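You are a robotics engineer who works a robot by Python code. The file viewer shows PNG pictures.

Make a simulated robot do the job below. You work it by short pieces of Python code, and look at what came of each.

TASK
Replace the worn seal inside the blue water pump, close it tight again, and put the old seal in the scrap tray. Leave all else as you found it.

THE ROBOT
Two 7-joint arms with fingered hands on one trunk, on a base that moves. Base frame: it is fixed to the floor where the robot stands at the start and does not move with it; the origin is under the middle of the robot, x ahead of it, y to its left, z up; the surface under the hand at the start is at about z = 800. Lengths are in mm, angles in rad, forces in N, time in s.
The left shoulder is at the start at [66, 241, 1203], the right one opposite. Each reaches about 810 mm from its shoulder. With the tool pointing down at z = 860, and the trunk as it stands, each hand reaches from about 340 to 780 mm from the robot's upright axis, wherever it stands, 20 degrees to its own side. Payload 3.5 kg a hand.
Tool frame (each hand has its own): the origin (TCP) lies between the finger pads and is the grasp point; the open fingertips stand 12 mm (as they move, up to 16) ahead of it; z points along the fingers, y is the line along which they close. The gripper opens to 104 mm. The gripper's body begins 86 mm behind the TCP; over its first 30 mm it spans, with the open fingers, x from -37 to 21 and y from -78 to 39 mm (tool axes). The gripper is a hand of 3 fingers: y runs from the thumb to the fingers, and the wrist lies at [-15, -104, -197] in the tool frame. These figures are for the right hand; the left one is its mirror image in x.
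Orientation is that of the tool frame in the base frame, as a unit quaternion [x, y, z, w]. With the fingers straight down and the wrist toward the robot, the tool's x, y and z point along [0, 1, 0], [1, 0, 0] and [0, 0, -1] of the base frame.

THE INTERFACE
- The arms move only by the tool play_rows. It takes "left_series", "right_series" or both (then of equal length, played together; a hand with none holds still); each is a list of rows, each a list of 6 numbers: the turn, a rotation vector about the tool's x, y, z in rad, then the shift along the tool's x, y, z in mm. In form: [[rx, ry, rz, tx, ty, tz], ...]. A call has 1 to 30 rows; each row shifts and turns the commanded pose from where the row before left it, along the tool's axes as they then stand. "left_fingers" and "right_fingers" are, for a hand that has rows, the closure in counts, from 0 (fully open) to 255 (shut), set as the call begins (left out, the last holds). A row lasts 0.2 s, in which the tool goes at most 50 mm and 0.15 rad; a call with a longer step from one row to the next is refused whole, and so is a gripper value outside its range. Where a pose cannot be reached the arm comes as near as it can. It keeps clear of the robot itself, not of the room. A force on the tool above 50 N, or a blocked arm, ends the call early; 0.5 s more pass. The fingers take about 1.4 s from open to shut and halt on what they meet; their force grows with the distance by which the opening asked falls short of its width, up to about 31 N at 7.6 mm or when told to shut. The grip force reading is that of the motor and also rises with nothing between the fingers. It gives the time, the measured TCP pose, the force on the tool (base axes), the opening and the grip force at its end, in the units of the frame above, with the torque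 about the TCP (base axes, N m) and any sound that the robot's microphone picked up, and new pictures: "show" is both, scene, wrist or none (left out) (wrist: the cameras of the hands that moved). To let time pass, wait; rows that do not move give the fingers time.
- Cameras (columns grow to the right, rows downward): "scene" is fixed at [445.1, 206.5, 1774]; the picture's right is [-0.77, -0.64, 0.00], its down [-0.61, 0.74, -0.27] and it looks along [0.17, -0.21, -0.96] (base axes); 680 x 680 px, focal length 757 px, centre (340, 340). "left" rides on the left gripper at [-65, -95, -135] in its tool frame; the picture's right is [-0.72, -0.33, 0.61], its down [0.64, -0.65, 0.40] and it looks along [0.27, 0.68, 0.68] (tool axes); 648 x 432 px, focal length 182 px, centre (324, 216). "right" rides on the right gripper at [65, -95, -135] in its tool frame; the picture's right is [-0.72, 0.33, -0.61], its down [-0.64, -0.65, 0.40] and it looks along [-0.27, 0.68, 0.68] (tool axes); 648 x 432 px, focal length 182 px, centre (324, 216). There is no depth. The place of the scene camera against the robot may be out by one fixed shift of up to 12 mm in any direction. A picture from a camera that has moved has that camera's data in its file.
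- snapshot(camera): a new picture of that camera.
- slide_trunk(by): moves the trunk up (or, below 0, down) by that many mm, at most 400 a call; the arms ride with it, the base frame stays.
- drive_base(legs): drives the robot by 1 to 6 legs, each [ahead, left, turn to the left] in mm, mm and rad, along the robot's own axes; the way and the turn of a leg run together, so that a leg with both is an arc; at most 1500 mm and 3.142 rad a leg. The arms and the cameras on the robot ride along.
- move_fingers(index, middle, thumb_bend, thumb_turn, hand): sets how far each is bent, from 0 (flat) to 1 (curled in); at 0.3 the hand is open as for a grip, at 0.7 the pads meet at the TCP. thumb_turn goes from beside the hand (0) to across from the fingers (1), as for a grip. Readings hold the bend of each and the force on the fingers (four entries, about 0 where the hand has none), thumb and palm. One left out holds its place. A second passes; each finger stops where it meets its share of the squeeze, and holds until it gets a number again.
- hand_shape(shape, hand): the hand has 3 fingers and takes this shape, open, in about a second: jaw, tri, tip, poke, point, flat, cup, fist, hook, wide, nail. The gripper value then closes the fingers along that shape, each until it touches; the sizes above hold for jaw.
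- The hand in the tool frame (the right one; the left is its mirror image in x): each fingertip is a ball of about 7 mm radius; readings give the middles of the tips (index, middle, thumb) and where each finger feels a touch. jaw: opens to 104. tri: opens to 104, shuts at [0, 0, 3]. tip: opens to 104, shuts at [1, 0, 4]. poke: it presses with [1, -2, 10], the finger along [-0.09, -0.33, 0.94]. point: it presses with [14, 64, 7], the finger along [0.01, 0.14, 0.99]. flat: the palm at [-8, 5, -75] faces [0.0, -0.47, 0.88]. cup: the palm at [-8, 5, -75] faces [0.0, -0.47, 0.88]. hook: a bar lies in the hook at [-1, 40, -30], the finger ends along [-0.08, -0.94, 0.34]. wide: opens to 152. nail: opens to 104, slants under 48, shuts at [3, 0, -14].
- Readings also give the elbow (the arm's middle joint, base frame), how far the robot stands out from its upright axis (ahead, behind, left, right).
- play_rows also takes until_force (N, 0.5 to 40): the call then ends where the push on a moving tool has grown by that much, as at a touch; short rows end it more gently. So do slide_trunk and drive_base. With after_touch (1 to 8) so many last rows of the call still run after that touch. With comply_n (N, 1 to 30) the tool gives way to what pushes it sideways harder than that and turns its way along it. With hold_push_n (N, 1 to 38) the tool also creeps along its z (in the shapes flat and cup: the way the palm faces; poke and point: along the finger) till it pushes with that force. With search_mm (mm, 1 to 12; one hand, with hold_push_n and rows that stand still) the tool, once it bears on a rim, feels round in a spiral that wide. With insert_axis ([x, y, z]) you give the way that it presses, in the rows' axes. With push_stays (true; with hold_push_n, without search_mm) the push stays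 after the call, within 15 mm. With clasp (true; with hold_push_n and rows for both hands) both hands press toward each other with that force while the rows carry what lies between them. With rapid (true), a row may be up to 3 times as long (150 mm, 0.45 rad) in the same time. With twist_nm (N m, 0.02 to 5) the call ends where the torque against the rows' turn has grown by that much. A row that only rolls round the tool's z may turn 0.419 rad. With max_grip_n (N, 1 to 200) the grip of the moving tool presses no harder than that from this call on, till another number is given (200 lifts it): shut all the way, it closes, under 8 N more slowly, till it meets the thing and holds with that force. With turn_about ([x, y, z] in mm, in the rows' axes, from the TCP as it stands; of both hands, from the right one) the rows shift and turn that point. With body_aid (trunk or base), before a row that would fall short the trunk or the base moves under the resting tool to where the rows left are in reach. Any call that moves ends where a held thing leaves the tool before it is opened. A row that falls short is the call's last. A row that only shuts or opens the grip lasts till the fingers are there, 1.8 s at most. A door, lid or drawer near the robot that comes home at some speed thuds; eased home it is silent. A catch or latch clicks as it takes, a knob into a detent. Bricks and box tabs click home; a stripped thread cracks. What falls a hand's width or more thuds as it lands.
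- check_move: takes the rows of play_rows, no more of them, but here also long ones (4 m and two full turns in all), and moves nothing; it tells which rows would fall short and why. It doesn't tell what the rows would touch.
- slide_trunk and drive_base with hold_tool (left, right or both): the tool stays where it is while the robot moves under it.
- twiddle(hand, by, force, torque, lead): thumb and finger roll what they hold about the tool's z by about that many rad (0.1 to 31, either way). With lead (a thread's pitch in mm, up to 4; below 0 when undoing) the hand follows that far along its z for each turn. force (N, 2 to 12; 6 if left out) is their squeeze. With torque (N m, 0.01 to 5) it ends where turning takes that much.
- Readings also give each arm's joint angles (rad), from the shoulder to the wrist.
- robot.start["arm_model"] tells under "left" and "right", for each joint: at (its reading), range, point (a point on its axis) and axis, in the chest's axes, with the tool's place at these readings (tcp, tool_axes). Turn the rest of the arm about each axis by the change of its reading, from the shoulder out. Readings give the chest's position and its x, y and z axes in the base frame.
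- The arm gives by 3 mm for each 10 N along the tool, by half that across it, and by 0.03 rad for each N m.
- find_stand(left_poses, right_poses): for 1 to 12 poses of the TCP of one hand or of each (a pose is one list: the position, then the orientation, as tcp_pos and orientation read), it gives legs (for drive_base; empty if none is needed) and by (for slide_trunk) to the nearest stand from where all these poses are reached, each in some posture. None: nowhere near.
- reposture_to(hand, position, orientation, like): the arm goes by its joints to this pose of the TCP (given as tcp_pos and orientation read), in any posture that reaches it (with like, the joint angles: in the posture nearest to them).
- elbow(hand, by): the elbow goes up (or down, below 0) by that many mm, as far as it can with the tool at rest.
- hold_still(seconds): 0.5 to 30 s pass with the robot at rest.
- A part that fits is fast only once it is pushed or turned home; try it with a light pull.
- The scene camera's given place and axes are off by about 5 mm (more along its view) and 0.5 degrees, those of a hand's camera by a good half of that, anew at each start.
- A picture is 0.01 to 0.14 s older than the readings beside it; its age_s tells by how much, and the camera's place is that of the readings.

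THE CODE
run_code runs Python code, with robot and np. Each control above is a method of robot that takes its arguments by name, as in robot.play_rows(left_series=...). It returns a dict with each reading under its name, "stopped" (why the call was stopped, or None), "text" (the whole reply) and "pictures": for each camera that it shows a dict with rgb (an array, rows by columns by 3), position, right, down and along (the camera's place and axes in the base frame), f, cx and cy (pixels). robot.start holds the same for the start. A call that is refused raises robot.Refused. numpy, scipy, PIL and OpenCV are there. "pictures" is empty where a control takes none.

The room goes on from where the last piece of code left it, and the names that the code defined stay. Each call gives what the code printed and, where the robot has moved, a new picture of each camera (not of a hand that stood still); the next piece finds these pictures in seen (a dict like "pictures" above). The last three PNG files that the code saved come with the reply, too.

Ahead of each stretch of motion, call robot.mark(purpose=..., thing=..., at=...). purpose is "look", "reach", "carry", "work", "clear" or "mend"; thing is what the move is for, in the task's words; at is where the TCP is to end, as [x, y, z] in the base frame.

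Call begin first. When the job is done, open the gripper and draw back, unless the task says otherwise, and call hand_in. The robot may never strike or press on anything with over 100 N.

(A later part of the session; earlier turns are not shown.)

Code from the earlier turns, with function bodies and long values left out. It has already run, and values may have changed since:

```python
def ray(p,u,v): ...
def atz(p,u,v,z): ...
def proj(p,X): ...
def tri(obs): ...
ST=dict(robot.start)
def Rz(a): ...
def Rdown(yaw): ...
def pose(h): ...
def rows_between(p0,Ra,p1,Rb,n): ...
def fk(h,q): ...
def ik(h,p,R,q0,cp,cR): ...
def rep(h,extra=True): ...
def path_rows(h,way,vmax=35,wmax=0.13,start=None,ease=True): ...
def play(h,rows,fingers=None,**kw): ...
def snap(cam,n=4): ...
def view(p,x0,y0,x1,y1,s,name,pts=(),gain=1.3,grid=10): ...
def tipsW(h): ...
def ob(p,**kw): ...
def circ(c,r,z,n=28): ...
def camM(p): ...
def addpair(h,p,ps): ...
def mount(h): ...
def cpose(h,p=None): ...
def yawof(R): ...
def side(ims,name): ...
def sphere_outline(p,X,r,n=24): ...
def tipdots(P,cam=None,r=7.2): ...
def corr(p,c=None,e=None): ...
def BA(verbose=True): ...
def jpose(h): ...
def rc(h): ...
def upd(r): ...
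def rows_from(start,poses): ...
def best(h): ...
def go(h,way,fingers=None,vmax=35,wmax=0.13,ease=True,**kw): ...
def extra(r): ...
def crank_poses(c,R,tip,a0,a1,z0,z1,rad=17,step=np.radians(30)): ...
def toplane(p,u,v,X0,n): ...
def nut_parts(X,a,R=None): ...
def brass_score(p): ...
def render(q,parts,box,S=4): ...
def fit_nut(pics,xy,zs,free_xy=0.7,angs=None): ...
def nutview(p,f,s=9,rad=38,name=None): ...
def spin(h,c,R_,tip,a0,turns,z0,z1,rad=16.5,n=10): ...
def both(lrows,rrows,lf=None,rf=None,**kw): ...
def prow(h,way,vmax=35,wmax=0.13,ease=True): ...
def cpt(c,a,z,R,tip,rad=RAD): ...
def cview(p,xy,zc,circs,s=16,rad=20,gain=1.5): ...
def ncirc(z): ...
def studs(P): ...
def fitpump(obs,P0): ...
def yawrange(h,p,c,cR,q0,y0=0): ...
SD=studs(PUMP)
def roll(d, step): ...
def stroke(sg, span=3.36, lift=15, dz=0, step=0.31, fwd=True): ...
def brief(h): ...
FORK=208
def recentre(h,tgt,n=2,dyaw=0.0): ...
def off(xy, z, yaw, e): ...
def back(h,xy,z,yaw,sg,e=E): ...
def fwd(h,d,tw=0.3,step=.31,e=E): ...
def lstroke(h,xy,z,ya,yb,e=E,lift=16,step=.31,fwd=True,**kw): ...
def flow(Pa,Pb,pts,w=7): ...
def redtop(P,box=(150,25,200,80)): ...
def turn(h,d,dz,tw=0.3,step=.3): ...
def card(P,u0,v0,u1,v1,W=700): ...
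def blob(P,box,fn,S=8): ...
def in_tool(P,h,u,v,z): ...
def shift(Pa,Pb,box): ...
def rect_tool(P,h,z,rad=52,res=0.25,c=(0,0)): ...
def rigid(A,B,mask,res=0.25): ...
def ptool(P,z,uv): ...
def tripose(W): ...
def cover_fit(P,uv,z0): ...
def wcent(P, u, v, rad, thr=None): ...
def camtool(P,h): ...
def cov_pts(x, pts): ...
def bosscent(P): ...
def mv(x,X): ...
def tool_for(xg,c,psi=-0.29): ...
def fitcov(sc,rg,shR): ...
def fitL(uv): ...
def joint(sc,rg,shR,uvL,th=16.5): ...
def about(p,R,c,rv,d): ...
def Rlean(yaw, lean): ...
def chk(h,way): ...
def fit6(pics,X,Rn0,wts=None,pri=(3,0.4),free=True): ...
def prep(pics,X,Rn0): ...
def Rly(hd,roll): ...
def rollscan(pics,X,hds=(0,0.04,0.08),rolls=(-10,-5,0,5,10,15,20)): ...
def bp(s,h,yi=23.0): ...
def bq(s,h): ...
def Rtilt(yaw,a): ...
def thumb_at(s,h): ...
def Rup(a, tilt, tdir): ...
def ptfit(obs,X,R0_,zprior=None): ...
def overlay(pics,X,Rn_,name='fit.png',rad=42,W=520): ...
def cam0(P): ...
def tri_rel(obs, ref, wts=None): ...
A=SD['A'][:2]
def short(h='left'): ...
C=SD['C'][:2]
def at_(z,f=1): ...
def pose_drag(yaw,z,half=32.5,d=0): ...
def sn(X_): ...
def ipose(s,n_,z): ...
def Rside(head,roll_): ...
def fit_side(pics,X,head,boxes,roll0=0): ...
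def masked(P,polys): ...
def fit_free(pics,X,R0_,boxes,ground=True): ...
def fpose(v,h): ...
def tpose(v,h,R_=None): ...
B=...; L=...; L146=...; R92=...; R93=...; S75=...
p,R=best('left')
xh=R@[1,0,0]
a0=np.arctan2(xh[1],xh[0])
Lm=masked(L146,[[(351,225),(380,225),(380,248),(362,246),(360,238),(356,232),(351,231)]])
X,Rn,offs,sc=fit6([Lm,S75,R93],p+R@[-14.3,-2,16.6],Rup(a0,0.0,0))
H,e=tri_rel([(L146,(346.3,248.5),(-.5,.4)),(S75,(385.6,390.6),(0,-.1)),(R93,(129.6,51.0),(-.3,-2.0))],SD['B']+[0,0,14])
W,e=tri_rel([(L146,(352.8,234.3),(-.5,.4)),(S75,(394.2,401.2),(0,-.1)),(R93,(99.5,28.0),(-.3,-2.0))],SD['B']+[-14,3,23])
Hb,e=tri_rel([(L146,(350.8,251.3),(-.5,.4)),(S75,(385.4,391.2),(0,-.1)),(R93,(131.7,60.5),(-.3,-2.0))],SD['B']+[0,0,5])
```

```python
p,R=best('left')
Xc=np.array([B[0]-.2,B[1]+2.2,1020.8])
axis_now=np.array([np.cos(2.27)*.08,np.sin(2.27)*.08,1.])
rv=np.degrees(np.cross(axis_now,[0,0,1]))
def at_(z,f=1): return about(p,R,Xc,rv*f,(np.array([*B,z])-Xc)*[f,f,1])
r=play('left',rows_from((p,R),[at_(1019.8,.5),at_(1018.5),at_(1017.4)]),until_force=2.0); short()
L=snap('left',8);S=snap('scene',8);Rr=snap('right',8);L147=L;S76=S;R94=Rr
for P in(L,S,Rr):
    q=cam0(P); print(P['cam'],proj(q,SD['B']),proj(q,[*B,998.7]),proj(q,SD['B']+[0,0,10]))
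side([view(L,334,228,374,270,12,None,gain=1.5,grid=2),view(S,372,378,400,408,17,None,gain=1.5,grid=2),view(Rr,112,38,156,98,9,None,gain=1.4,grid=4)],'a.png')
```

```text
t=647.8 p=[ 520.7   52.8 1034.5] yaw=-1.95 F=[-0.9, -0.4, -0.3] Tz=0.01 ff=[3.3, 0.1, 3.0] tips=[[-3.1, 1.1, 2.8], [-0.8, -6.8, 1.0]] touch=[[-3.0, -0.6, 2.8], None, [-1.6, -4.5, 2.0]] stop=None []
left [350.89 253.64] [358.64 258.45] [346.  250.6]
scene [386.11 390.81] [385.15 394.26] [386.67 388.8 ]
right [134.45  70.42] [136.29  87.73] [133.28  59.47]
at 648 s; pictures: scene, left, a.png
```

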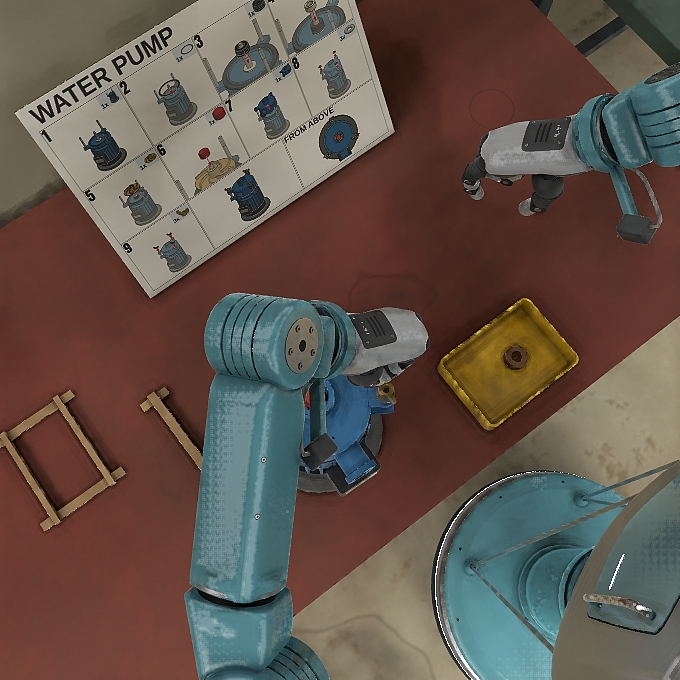

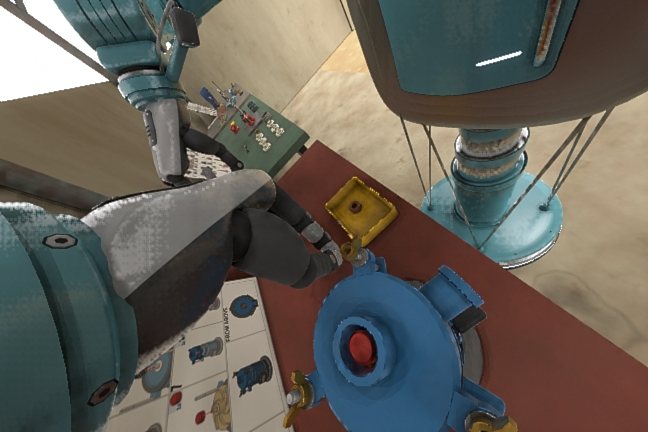

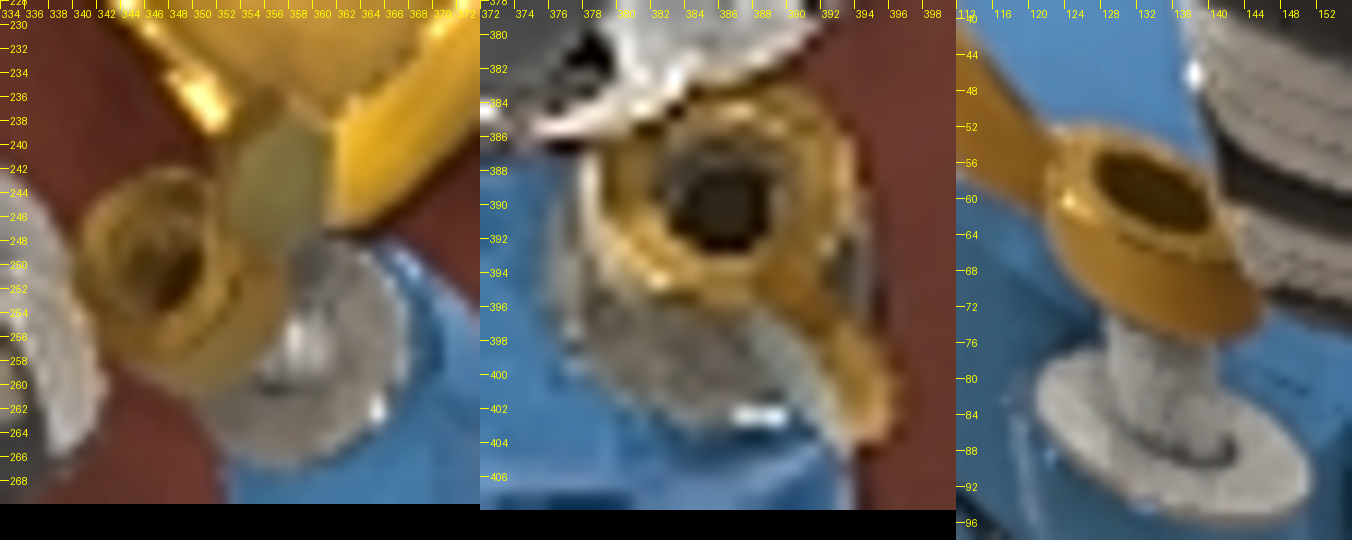

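```python
p,R=best('left')
r=play('left',rows_from((p,R),[(p+[0,0,-z],R) for z in(1.5,3.5,6,8.5,10.5)]),until_force=3.0); short()
L=snap('left',8);S=snap('scene',8);Rr=snap('right',8);L148=L;S77=S;R95=Rr
side([view(L,334,228,374,270,12,None,gain=1.5,grid=2),view(S,372,378,400,408,17,None,gain=1.5,grid=2),view(Rr,96,38,166,98,9,None,gain=1.4,grid=4)],'a.png')
```

```text
t=649.2 p=[ 520.3   52.8 1022.8] yaw=-1.95 F=[-0.7, -0.5, -1.3] Tz=-0.03 ff=[4.2, 0.0, 3.6] tips=[[-1.5, 1.0, 3.3], [0.2, -7.2, 1.6]] touch=[[-2.8, -0.9, 3.6], None, [-1.2, -4.6, 2.2]] stop=None []
at 649 s; pictures: scene, left, a.png
```

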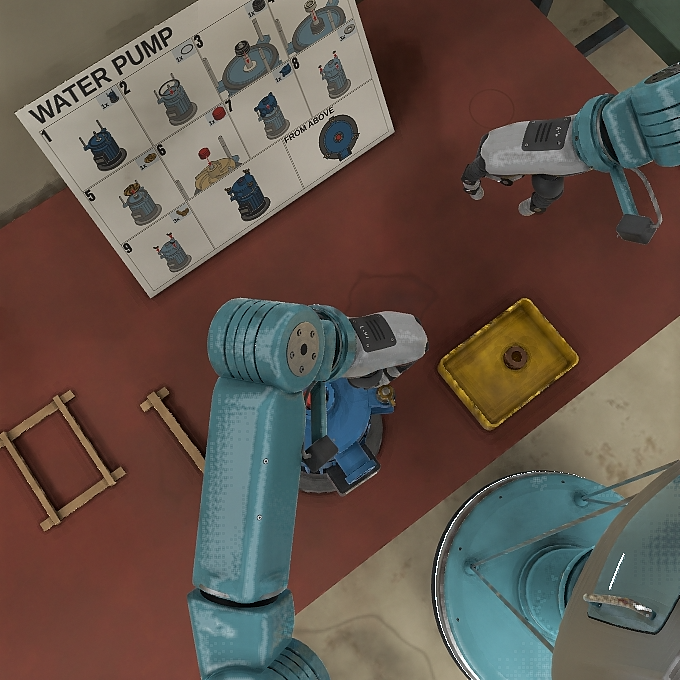

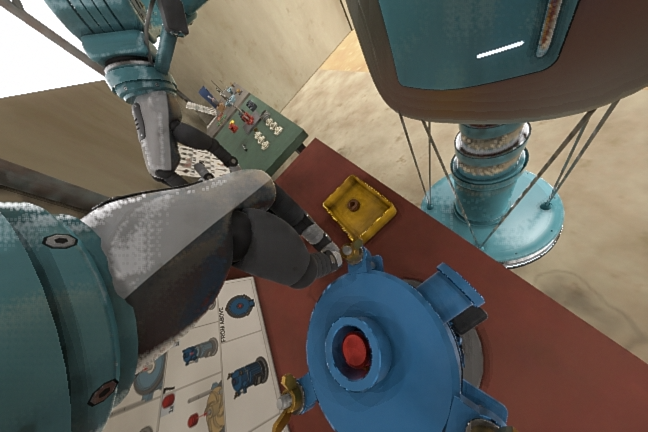

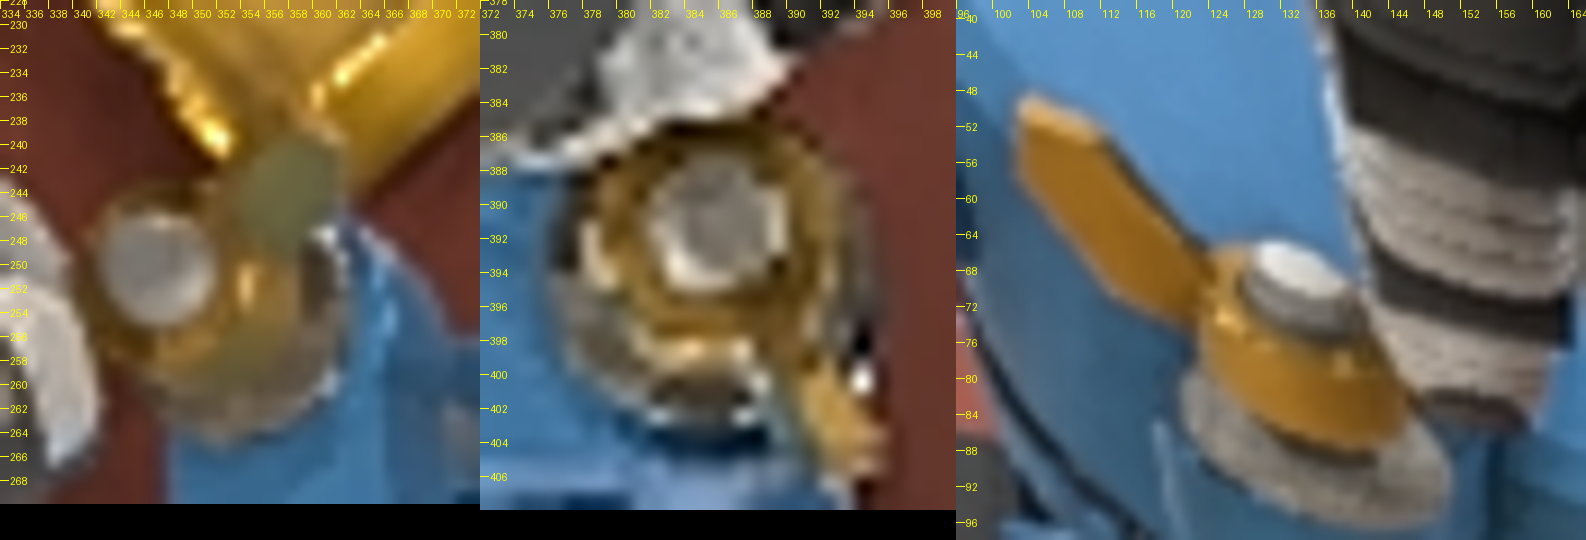

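```python
r=play('left',[[0]*6],FORK,max_grip_n=200); short()
R96=snap('right',8)
robot.mark(purpose='work',thing='third wing nut',at=[float(B[0]),float(B[1]),1019])
r=lstroke('left',B,1019,0.9,-2.5,e=2.0); short()
L=snap('left');R97=snap('right',8);L149=L
side([view(R96,96,38,176,108,7,None,gain=1.4),view(R97,96,38,176,108,7,None,gain=1.4),view(L,305,215,375,285,7,None)],'a.png')
```

```text
t=651.1 p=[ 520.7   52.6 1023.6] yaw=-1.95 F=[-0.3, -0.2, -0.2] Tz=-0.01 ff=[0.1, 0.0, 0.0] tips=[[0.1, 16.2, 3.1], [0.2, -17.6, 2.4]] touch=None stop=None []
t=656.0 p=[ 507.8   62.9 1018.8] yaw=-2.50 F=[2.0, -1.6, -0.5] Tz=0.06 ff=[1.8, 0.0, 0.0] tips=[[0.2, 16.4, 3.9], [-0.4, -16.5, 3.3]] touch=[[-4.6, 13.7, 4.0], None, None] stop=None []
at 656 s; pictures: scene, left, a.png
```

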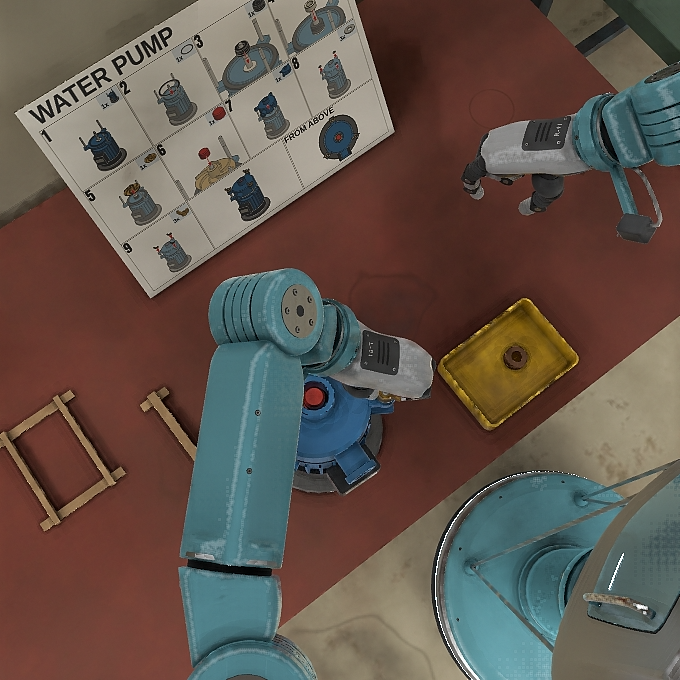

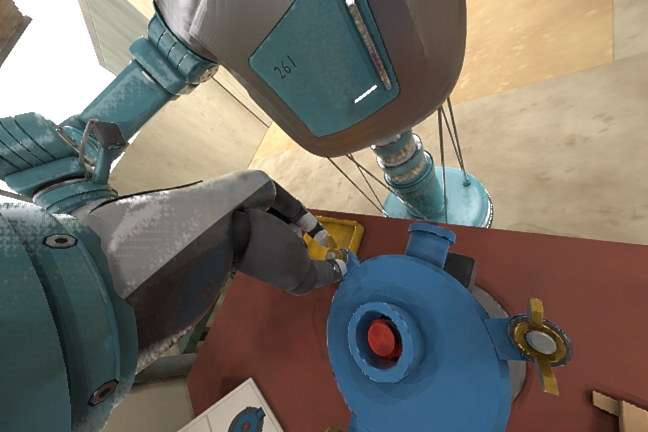

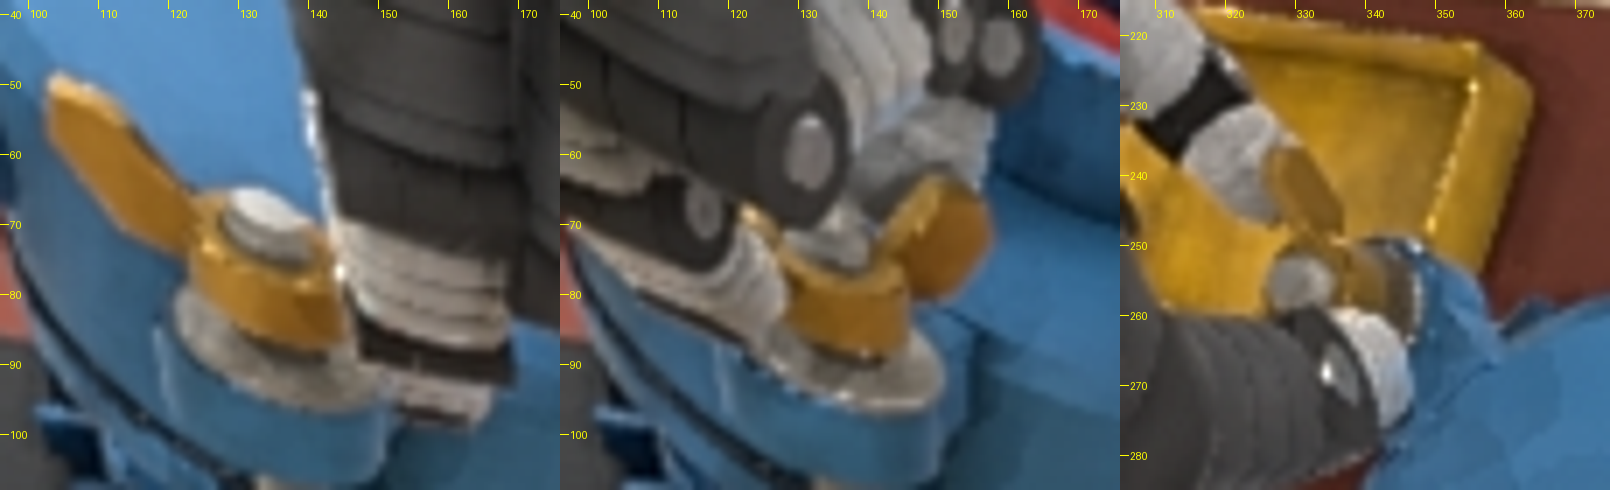

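```python
PB=[R97]
for k in range(6):
    r=lstroke('left',B,1018.6-0.5*k,0.9,-2.5,e=2.0 if k<5 else 1.0); short()
    PB.append(snap('right',6))
    if r['stopped'] or ST['left_finger forces'][0]>4.5: break
side([view(P,112,55,162,110,8,None,gain=1.4) for P in(PB[0],PB[2],PB[4],PB[-1])],'a.png')
```

```text
t=661.2 p=[ 507.    63.5 1018.2] yaw=-2.50 F=[1.3, -2.6, 0.3] Tz=0.06 ff=[2.5, 0.1, 0.1] tips=[[0.5, 16.7, 4.0], [-0.3, -18.6, 2.9]] touch=[[-5.3, 12.5, 4.5], None, None] stop=None []
t=666.7 p=[ 506.3   63.7 1019.1] yaw=-2.50 F=[1.9, -2.2, -1.3] Tz=0.04 ff=[2.5, 0.1, 0.0] tips=[[0.5, 16.7, 4.0], [-0.3, -18.6, 2.9]] touch=[[-4.1, 12.2, 3.7], None, None] stop=None []
t=672.2 p=[ 507.9   63.4 1017. ] yaw=-2.50 F=[-0.3, -2.1, 0.1] Tz=0.06 ff=[1.6, 0.0, 0.6] tips=[[0.4, 17.3, 3.9], [1.0, -17.8, 1.8]] touch=[[-3.0, 15.3, 4.3], None, [6.8, -15.3, 1.8]] stop=None []
t=677.7 p=[ 507.8   62.6 1016.5] yaw=-2.50 F=[0.2, -1.7, 0.6] Tz=0.09 ff=[1.8, 0.1, 0.0] tips=[[0.4, 15.7, 4.0], [0.0, -17.7, 2.4]] touch=[[-3.1, 14.6, 4.3], None, None] stop=None []
t=683.0 p=[ 506.3   62.4 1015.9] yaw=-2.51 F=[-0.2, -2.1, -0.3] Tz=0.04 ff=[2.4, 0.1, 0.1] tips=[[0.4, 15.7, 4.0], [0.1, -16.6, 2.7]] touch=[[-5.2, 12.9, 4.4], None, None] stop=None []
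t=688.3 p=[ 508.7   63.5 1017. ] yaw=-2.49 F=[-0.4, -2.7, -1.4] Tz=0.06 ff=[2.9, 0.0, 0.0] tips=[[0.4, 15.7, 4.0], [1.6, -18.7, 2.8]] touch=[[-3.9, 13.2, 3.6], None, None] stop=None []
at 689 s; pictures: scene, a.png
```

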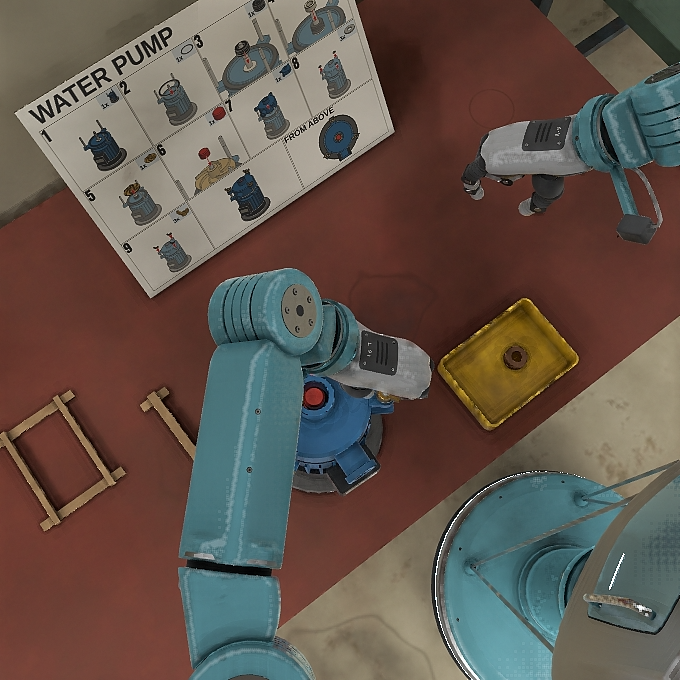

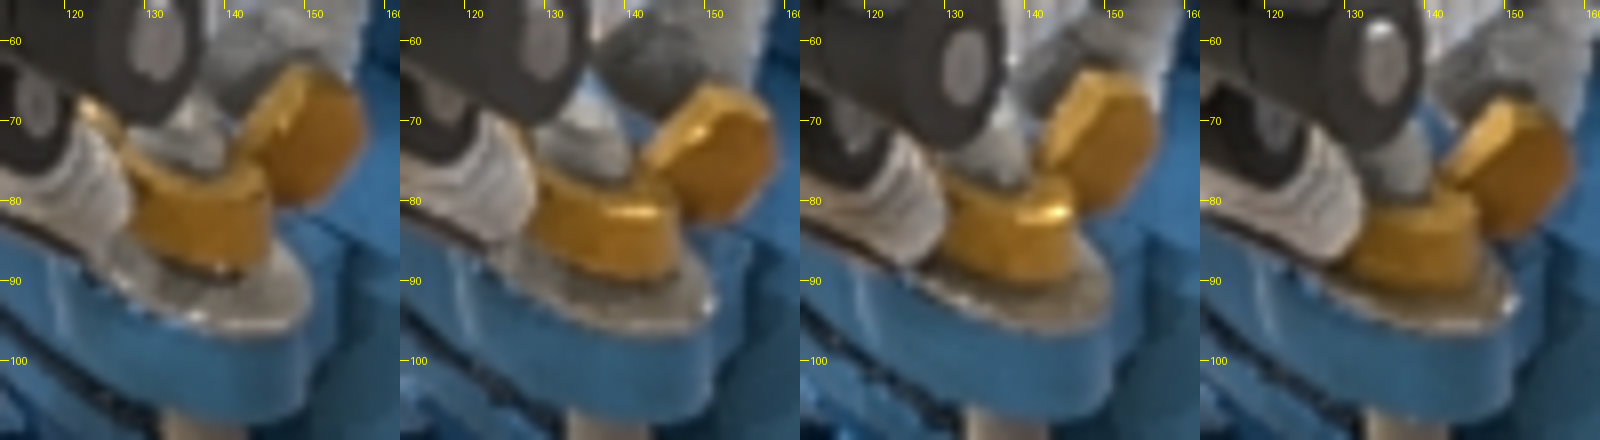

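```python
r=lstroke('left',B,1015.5,0.8,-2.5,e=0,fwd=False); short()
p,R=best('left')
rows=roll(-3.9,.18)
print(robot.check_move(left_series=rows)['text'].split('\n')[0])
r=play('left',rows,twist_nm=0.16); short()
Rr=snap('right',8);R98=Rr;L=snap('left');L150=L
side([view(Rr,96,45,176,115,7,None,gain=1.4),view(L,305,215,375,285,7,None)],'a.png')
```

```text
t=691.5 p=[ 509.2   64.  1014.9] yaw=0.80 F=[-0.3, -0.2, -0.4] Tz=-0.02 ff=[0.0, 0.0, 0.0] tips=[[0.4, 15.7, 4.0], [1.6, -18.7, 2.8]] touch=None stop=None []
every row is in reach
t=696.9 p=[ 509.    62.4 1015.6] yaw=-3.10 F=[-0.6, -2.7, 1.2] Tz=0.12 ff=[5.8, 0.0, 2.3] tips=[[0.2, 18.0, 4.0], [-0.5, -18.1, 4.2]] touch=[[-2.9, 16.3, 3.7], None, [3.6, -15.0, 4.6]] stop=None []
at 697 s; pictures: scene, left, a.png
```

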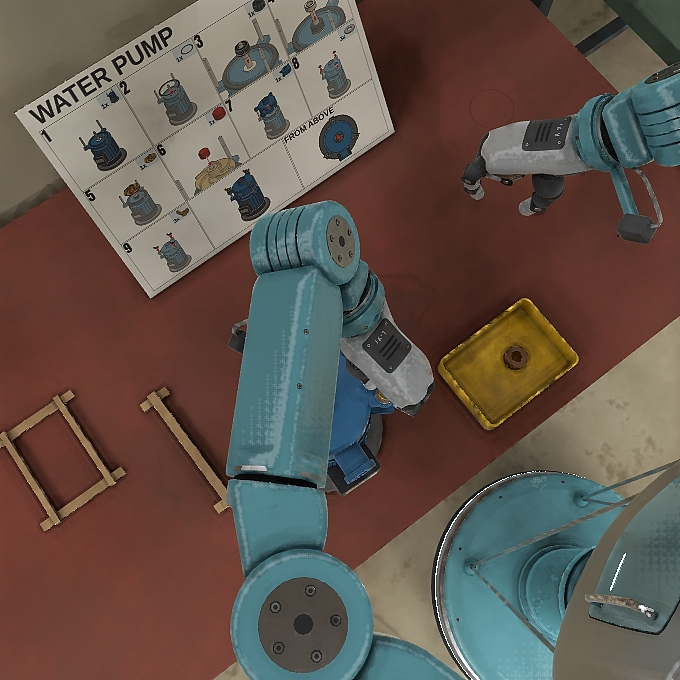

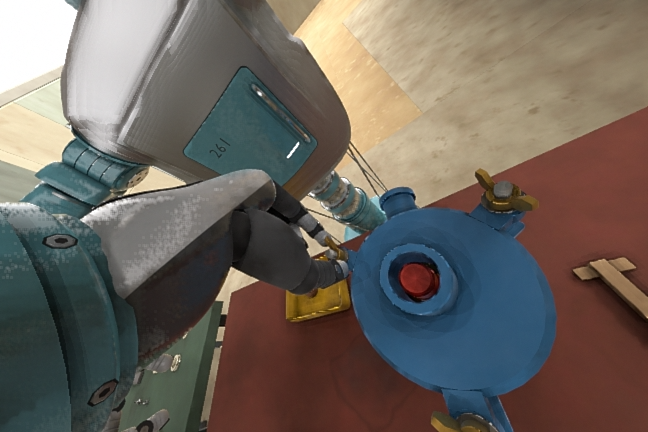

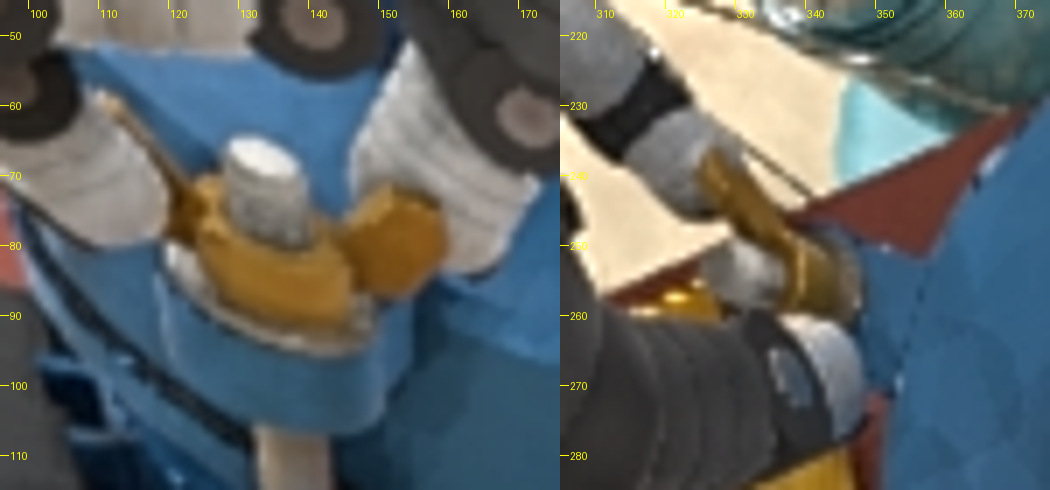

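```python
p,R=best('left')
r=lstroke('left',B,1015.2,0.45,-2.5,e=0,fwd=False); short()
p,R=best('left')
print(p[:2]-B)
pc=np.array([*B,1015.2])
rows=rows_between(p,R,pc,Rdown(0.15),2)+roll(-2.4,.1)
r=play('left',rows,twist_nm=0.22); short()
Rr=snap('right',8);R99=Rr;L=snap('left');L151=L
side([view(Rr,96,45,176,115,7,None,gain=1.4),view(L,305,215,375,285,7,None)],'a.png')
```

```text
t=699.9 p=[ 509.9   61.9 1014.9] yaw=0.45 F=[-0.1, 0.4, -0.3] Tz=0.03 ff=[0.1, 0.1, 0.0] tips=[[0.3, 16.4, 3.7], [0.0, -18.3, 3.1]] touch=None stop=None []
[1.33 0.14]
t=702.1 p=[ 506.8   65.7 1017.3] yaw=-0.30 F=[-1.4, 2.8, 0.7] Tz=-0.01 ff=[0.0, 0.0, 0.1] tips=[[0.3, 16.4, 3.7], [0.4, -19.8, 2.9]] touch=None stop=stopped in row 7 (left hand): the torque grew by the amount asked; the commanded pose is now the measured one []
at 705 s; pictures: scene, left, a.png
```

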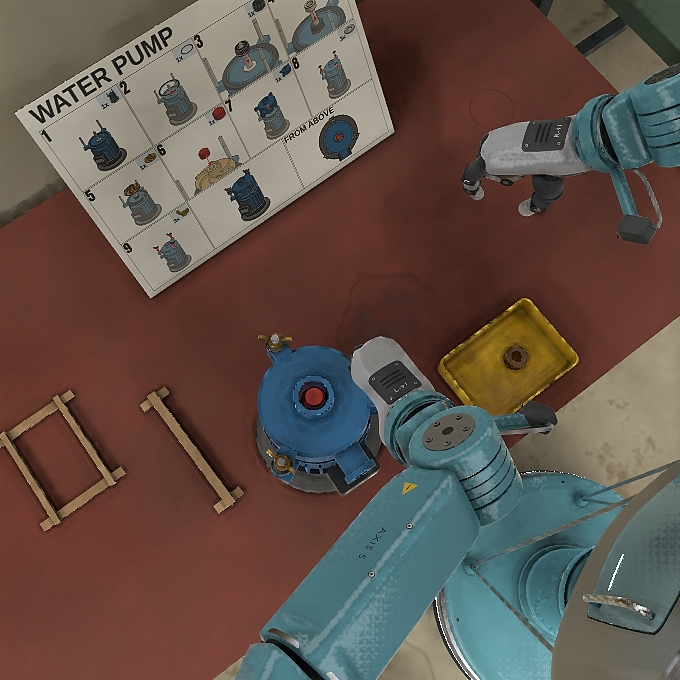

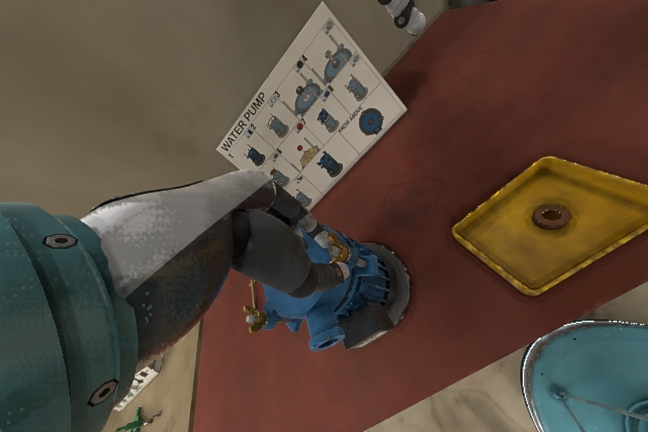

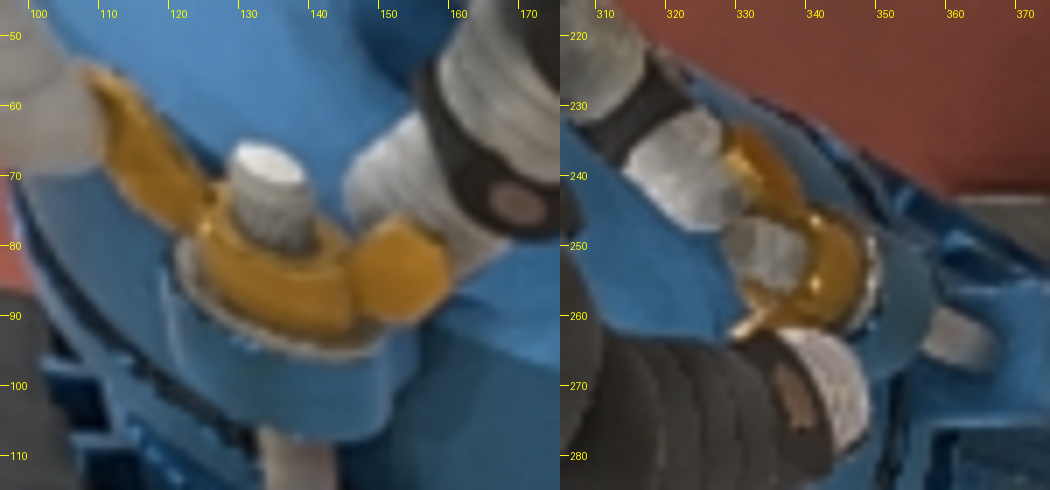

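```python
p,R=best('left')
print('B wing',fit_nut([R99],B,[997.8],angs=np.radians([130,140,150,160,170])))
S=snap('scene',8);S78=S
print('C wing',fit_nut([S],C,[998]),'A wing',fit_nut([S],A,[998]))
view(S,250,320,310,490,5,'b.png',gain=1.5)
robot.mark(purpose='reach',thing='second wing nut',at=[float(C[0]),float(C[1]),1015])
wC=-0.17
ya=wC+0.85
way=[(p+[0,0,8],Rdown(-.22)),(p+[3,8,30],Rdown(-.05)),(np.array([530,140,1050.]),Rdown(.35)),(np.array([*C,1036.]),Rdown(ya-.03)),(np.array([*C,1015.0]),Rdown(ya))]
print(chk('left',way))
r=go('left',way,vmax=24,wmax=.12); short()
L=snap('left');L152=L;Rr=snap('right',8);R100=Rr
print('B wing',fit_nut([Rr],B,[997.8],angs=np.radians([130,140,150,160,170])),'C',fit_nut([L],C,[997.8]))
side([view(Rr,96,45,176,115,7,None,gain=1.4),view(L,305,215,375,285,7,None)],'a.png')
```

```text
B wing {'a': np.float64(2.613919715815377), 'deg': np.float64(149.8), 'z': np.float64(1000.9), 'xy': array([508.7,  61.8]), 'score': 455}
C wing {'a': np.float64(0.13980677277681614), 'deg': np.float64(8.0), 'z': np.float64(997.3), 'xy': array([543.4, 184.8]), 'score': 91} A wing {'a': np.float64(0.6555519186768655), 'deg': np.float64(37.6), 'z': np.float64(1001.7), 'xy': array([633.6,  92.8]), 'score': 26}
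every row is in reach
t=714.1 p=[ 544.9  184.6 1013. ] yaw=0.68 F=[-1.1, -0.2, 0.6] Tz=0.01 ff=[0.0, 0.1, 0.1] tips=[[0.3, 16.4, 3.7], [-0.1, -18.1, 2.6]] touch=None stop=None []
B wing {'a': np.float64(2.397496544951798), 'deg': np.float64(137.4), 'z': np.float64(1000.9), 'xy': array([508.8,  62.2]), 'score': 498} C {'a': np.float64(0.1260943418718791), 'deg': np.float64(7.2), 'z': np.float64(996.2), 'xy': array([544.1, 185.5]), 'score': 130}
at 714 s; pictures: scene, left, b.png, a.png
```

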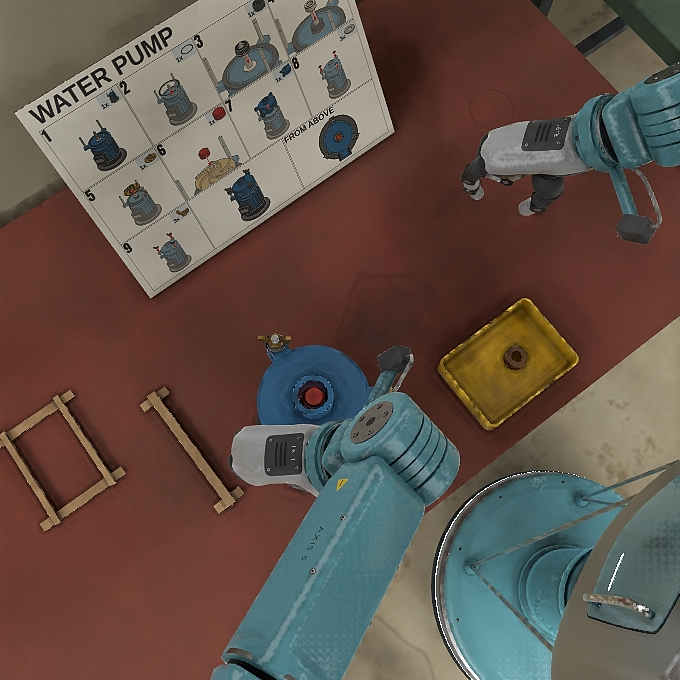

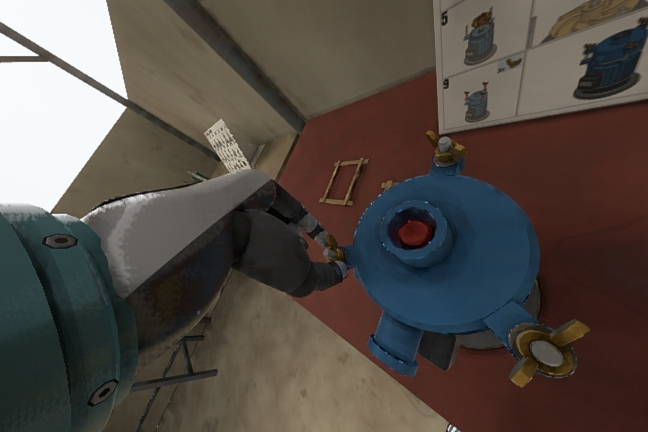

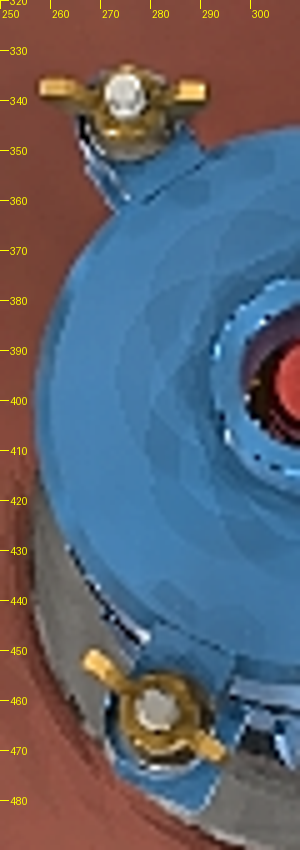

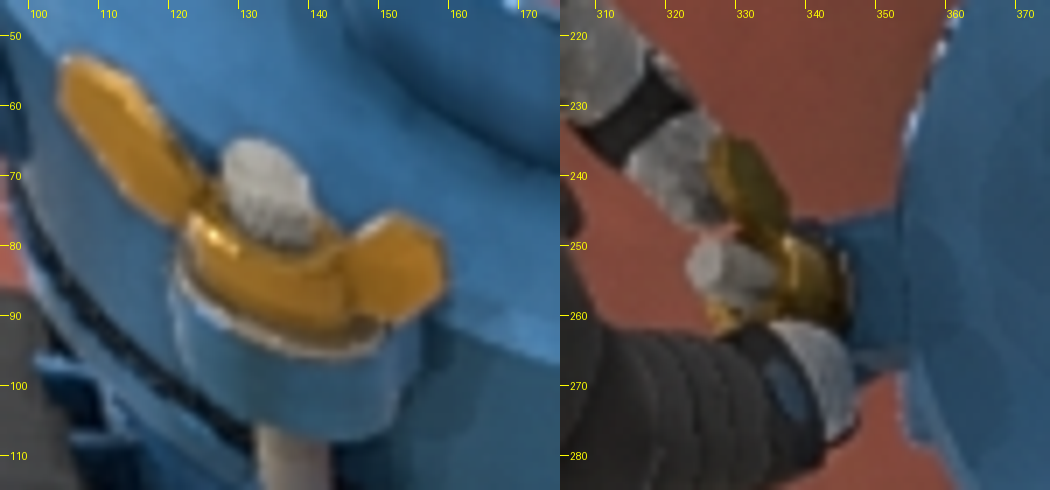

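```python
p,R=best('left')
robot.mark(purpose='work',thing='second wing nut',at=[float(C[0]),float(C[1]),1015])
rows=rows_between(p,R,np.array([*C,1014.3]),Rdown(0.60),1)+roll(-1.6,.07)
r=play('left',rows,twist_nm=0.2); short()
L=snap('left');L153=L
print(fit_nut([L],C,[997.8]))
side([view(L152,305,215,375,285,7,None),view(L,305,215,375,285,7,None)],'a.png')
```

```text
t=716.8 p=[ 543.7  187.2 1018. ] yaw=-0.01 F=[-6.7, 8.2, 9.3] Tz=0.33 ff=[0.0, 0.0, 0.0] tips=[[-0.1, 17.2, 4.0], [-2.3, -19.9, 3.2]] touch=None stop=stopped in row 11 (left hand): the torque grew by the amount asked; the commanded pose is now the measured one []
{'a': np.float64(2.9149276880345516), 'deg': np.float64(167.0), 'z': np.float64(996.8), 'xy': array([544.5, 185. ]), 'score': 154}
at 718 s; pictures: scene, left, a.png
```

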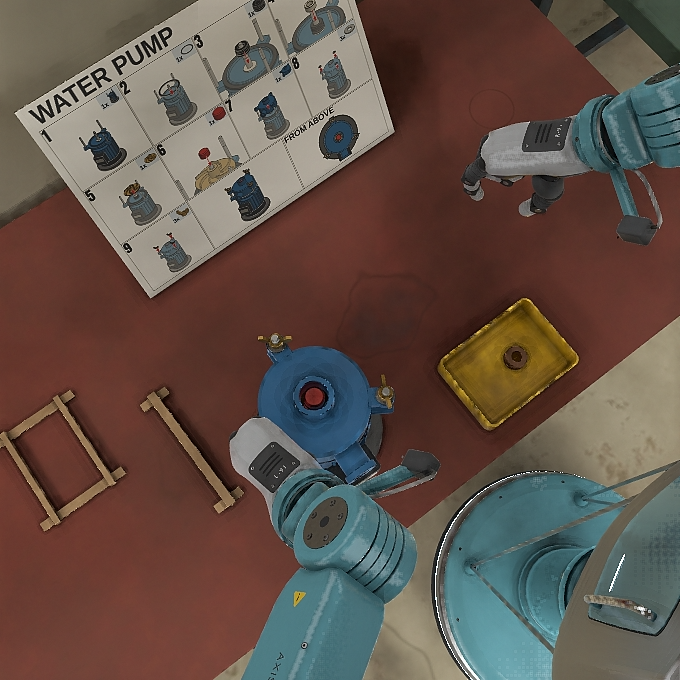

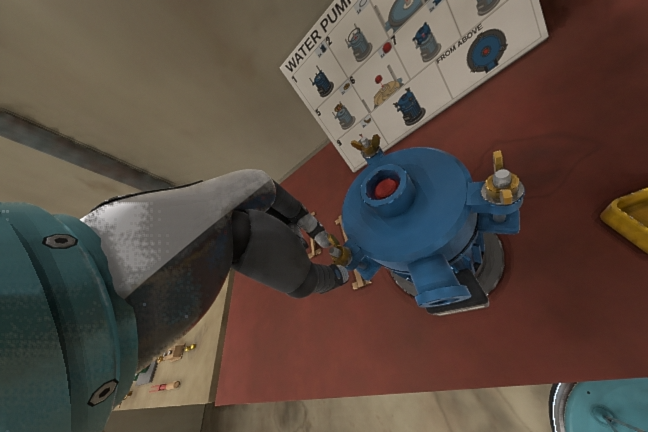

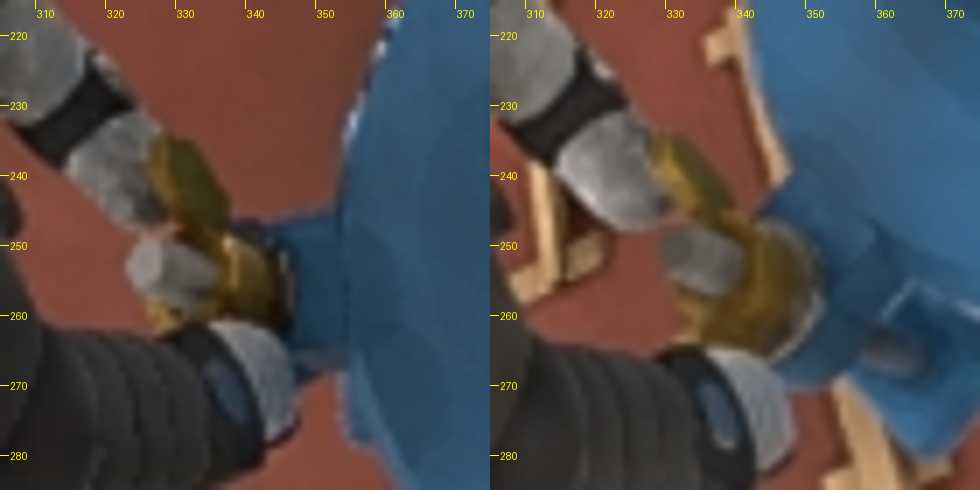

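```python
p,R=best('left')
robot.mark(purpose='reach',thing='first wing nut',at=[float(A[0]),float(A[1]),1015])
ya=1.45
way=[(p+[0,0,8],Rdown(.08)),(p+[4,-2,30],Rdown(.3)),(np.array([595,140,1054.]),Rdown(.9)),(np.array([*A,1038.]),Rdown(ya-.05)),(np.array([*A,1015.0]),Rdown(ya))]
print(chk('left',way))
r=go('left',way,vmax=24,wmax=.13); short()
L=snap('left');L154=L;S=snap('scene',8);S79=S
print('A',fit_nut([L],A,[997.8]),'C',fit_nut([S],C,[997.8]),'B',fit_nut([S],B,[997.8]))
side([view(L,305,215,375,285,7,None),view(S,250,320,410,490,3,None,gain=1.5)],'a.png')
```

```text
every row is in reach
t=726.1 p=[ 634.3   91.3 1012.6] yaw=1.45 F=[-0.2, 0.7, 0.5] Tz=-0.01 ff=[0.0, 0.0, 0.1] tips=[[-0.3, 16.1, 4.0], [0.0, -17.8, 2.9]] touch=None stop=None []
A {'a': np.float64(0.7253337755925635), 'deg': np.float64(41.6), 'z': np.float64(997.3), 'xy': array([632.8,  93.1]), 'score': 164} C {'a': np.float64(2.871694918560903), 'deg': np.float64(164.5), 'z': np.float64(998.0), 'xy': array([544. , 185.7]), 'score': 86} B {'a': np.float64(1.8942413158697982), 'deg': np.float64(108.5), 'z': np.float64(999.2), 'xy': array([507.8,  61.1]), 'score': -187}
at 726 s; pictures: scene, left, a.png
```

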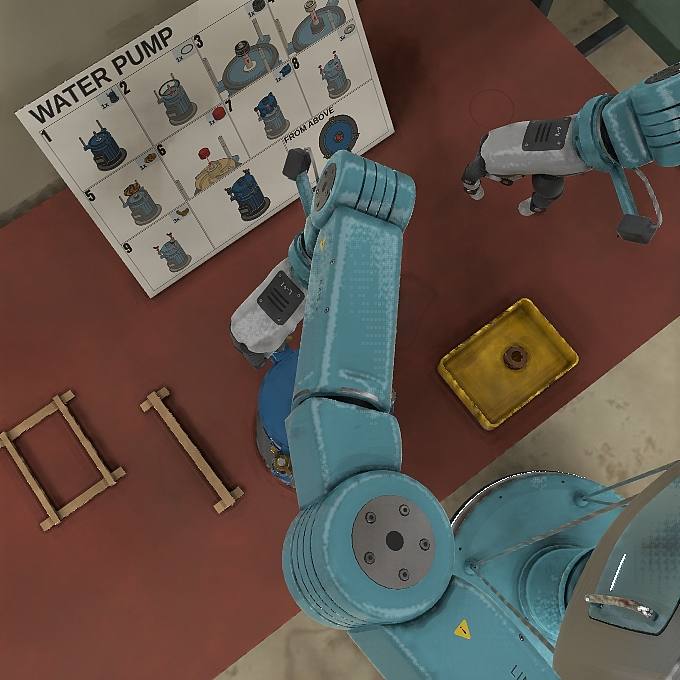

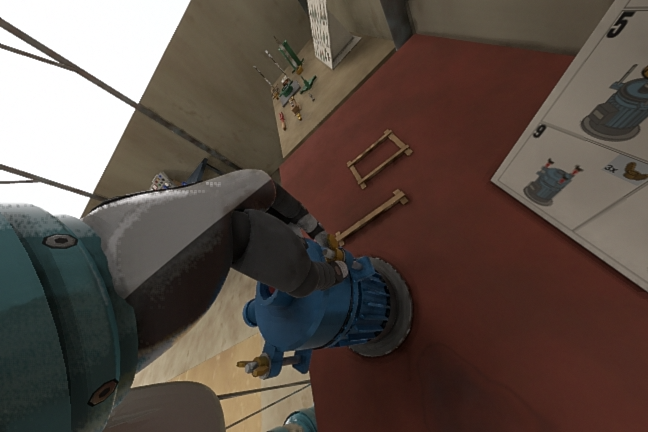

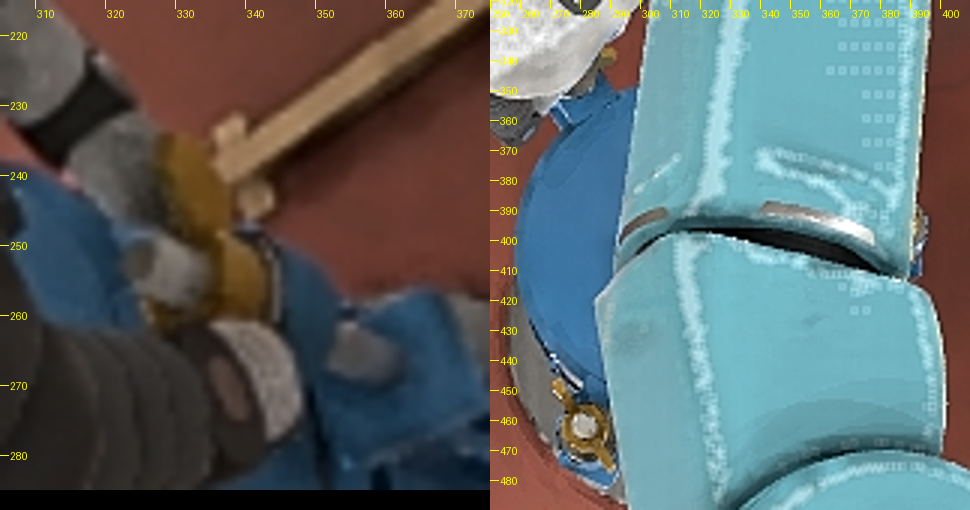

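```python
p,R=best('left')
robot.mark(purpose='work',thing='first wing nut',at=[float(A[0]),float(A[1]),1014.5])
rows=rows_between(p,R,np.array([*A,1014.5]),Rdown(1.27),2)+roll(-0.6,.05)+[[0]*6]
r=play('left',rows,twist_nm=0.18); short()
L=snap('left');L155=L
print(fit_nut([L],A,[997.8]))
side([view(L154,305,215,375,285,7,None),view(L,305,215,375,285,7,None)],'a.png')
```

```text
t=728.1 p=[ 630.7   91.9 1016. ] yaw=1.03 F=[-1.4, 0.3, -0.6] Tz=-0.01 ff=[0.0, 0.0, 0.2] tips=[[-0.3, 16.1, 4.0], [-1.6, -19.0, 2.7]] touch=None stop=stopped in row 8 (left hand): the torque grew by the amount asked; the commanded pose is now the measured one []
{'a': np.float64(0.7562368708343936), 'deg': np.float64(43.3), 'z': np.float64(996.9), 'xy': array([633.6,  93. ]), 'score': 185}
at 729 s; pictures: scene, left, a.png
```

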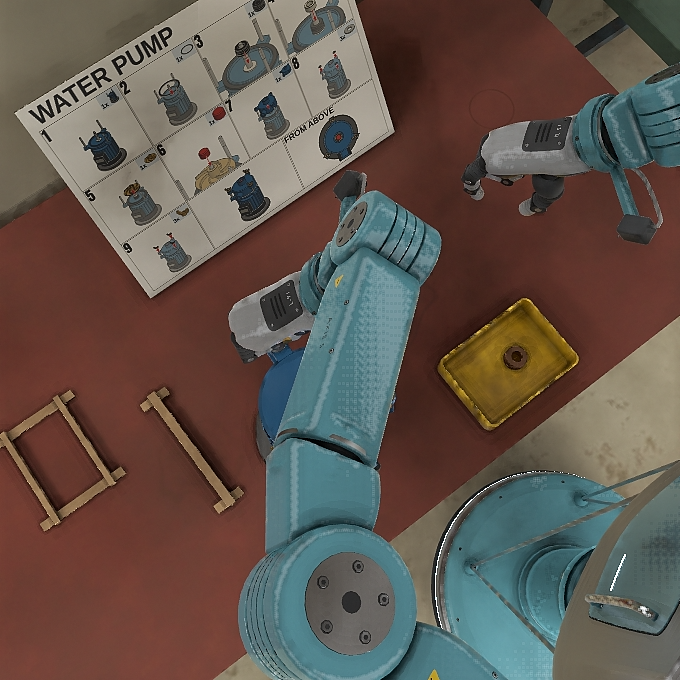

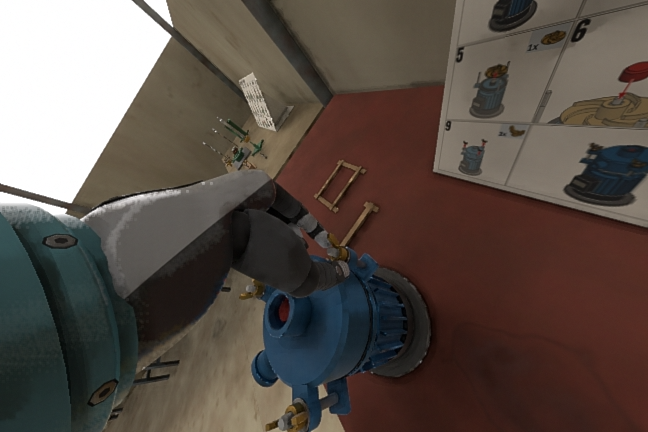

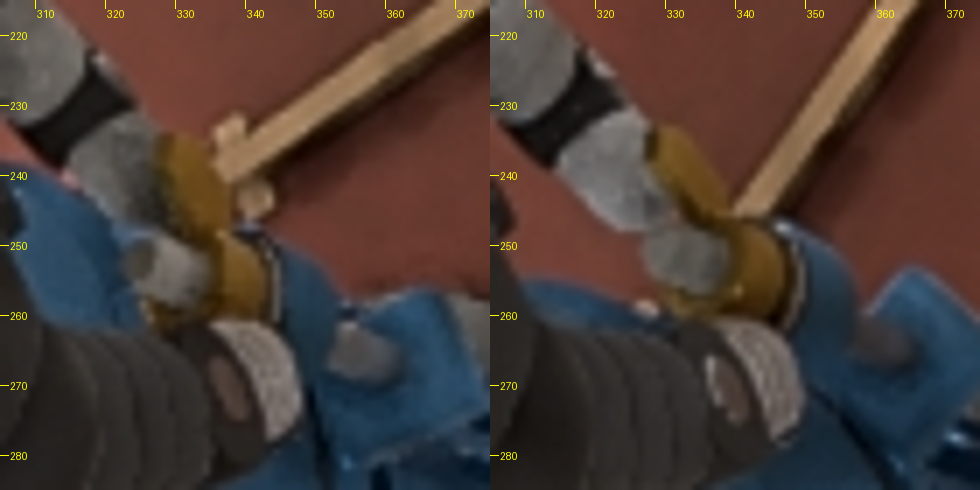

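```python
p,R=best('left')
END=np.array([500.,330.,1080.])
robot.mark(purpose='clear',thing='water pump',at=[float(v) for v in END])
way=[(p+[0,0,12],Rdown(1.1)),(p+[-3,4,48],Rdown(1.0)),(np.array([580,190,1085.]),Rdown(.45)),(END,Rdown(-.3))]
print(chk('left',way))
r=go('left',way,60,vmax=28,wmax=.12); short()
S=snap('scene',8);S80=S;Rr=snap('right',8);R101=Rr;L=snap('left',8);L156=L
t0=ST['time_s']
print([fit_nut([S],xy,[997.8])['deg'] for xy in(A,B,C)])
side([view(S,245,320,415,500,4,None,gain=1.4),view(Rr,70,0,270,190,3.8,None,gain=1.3,grid=20)],'a.png')
```

```text
every row is in reach
t=736.7 p=[ 503.5  331.  1080. ] yaw=-0.30 F=[0.3, -0.6, -0.1] Tz=-0.02 ff=[0.0, 0.0, 0.0] tips=[[0.4, 47.0, 3.7], [-0.6, -48.0, 3.2]] touch=None stop=None []
[np.float64(34.3), np.float64(143.0), np.float64(168.9)]
at 737 s; pictures: scene, left, a.png
```

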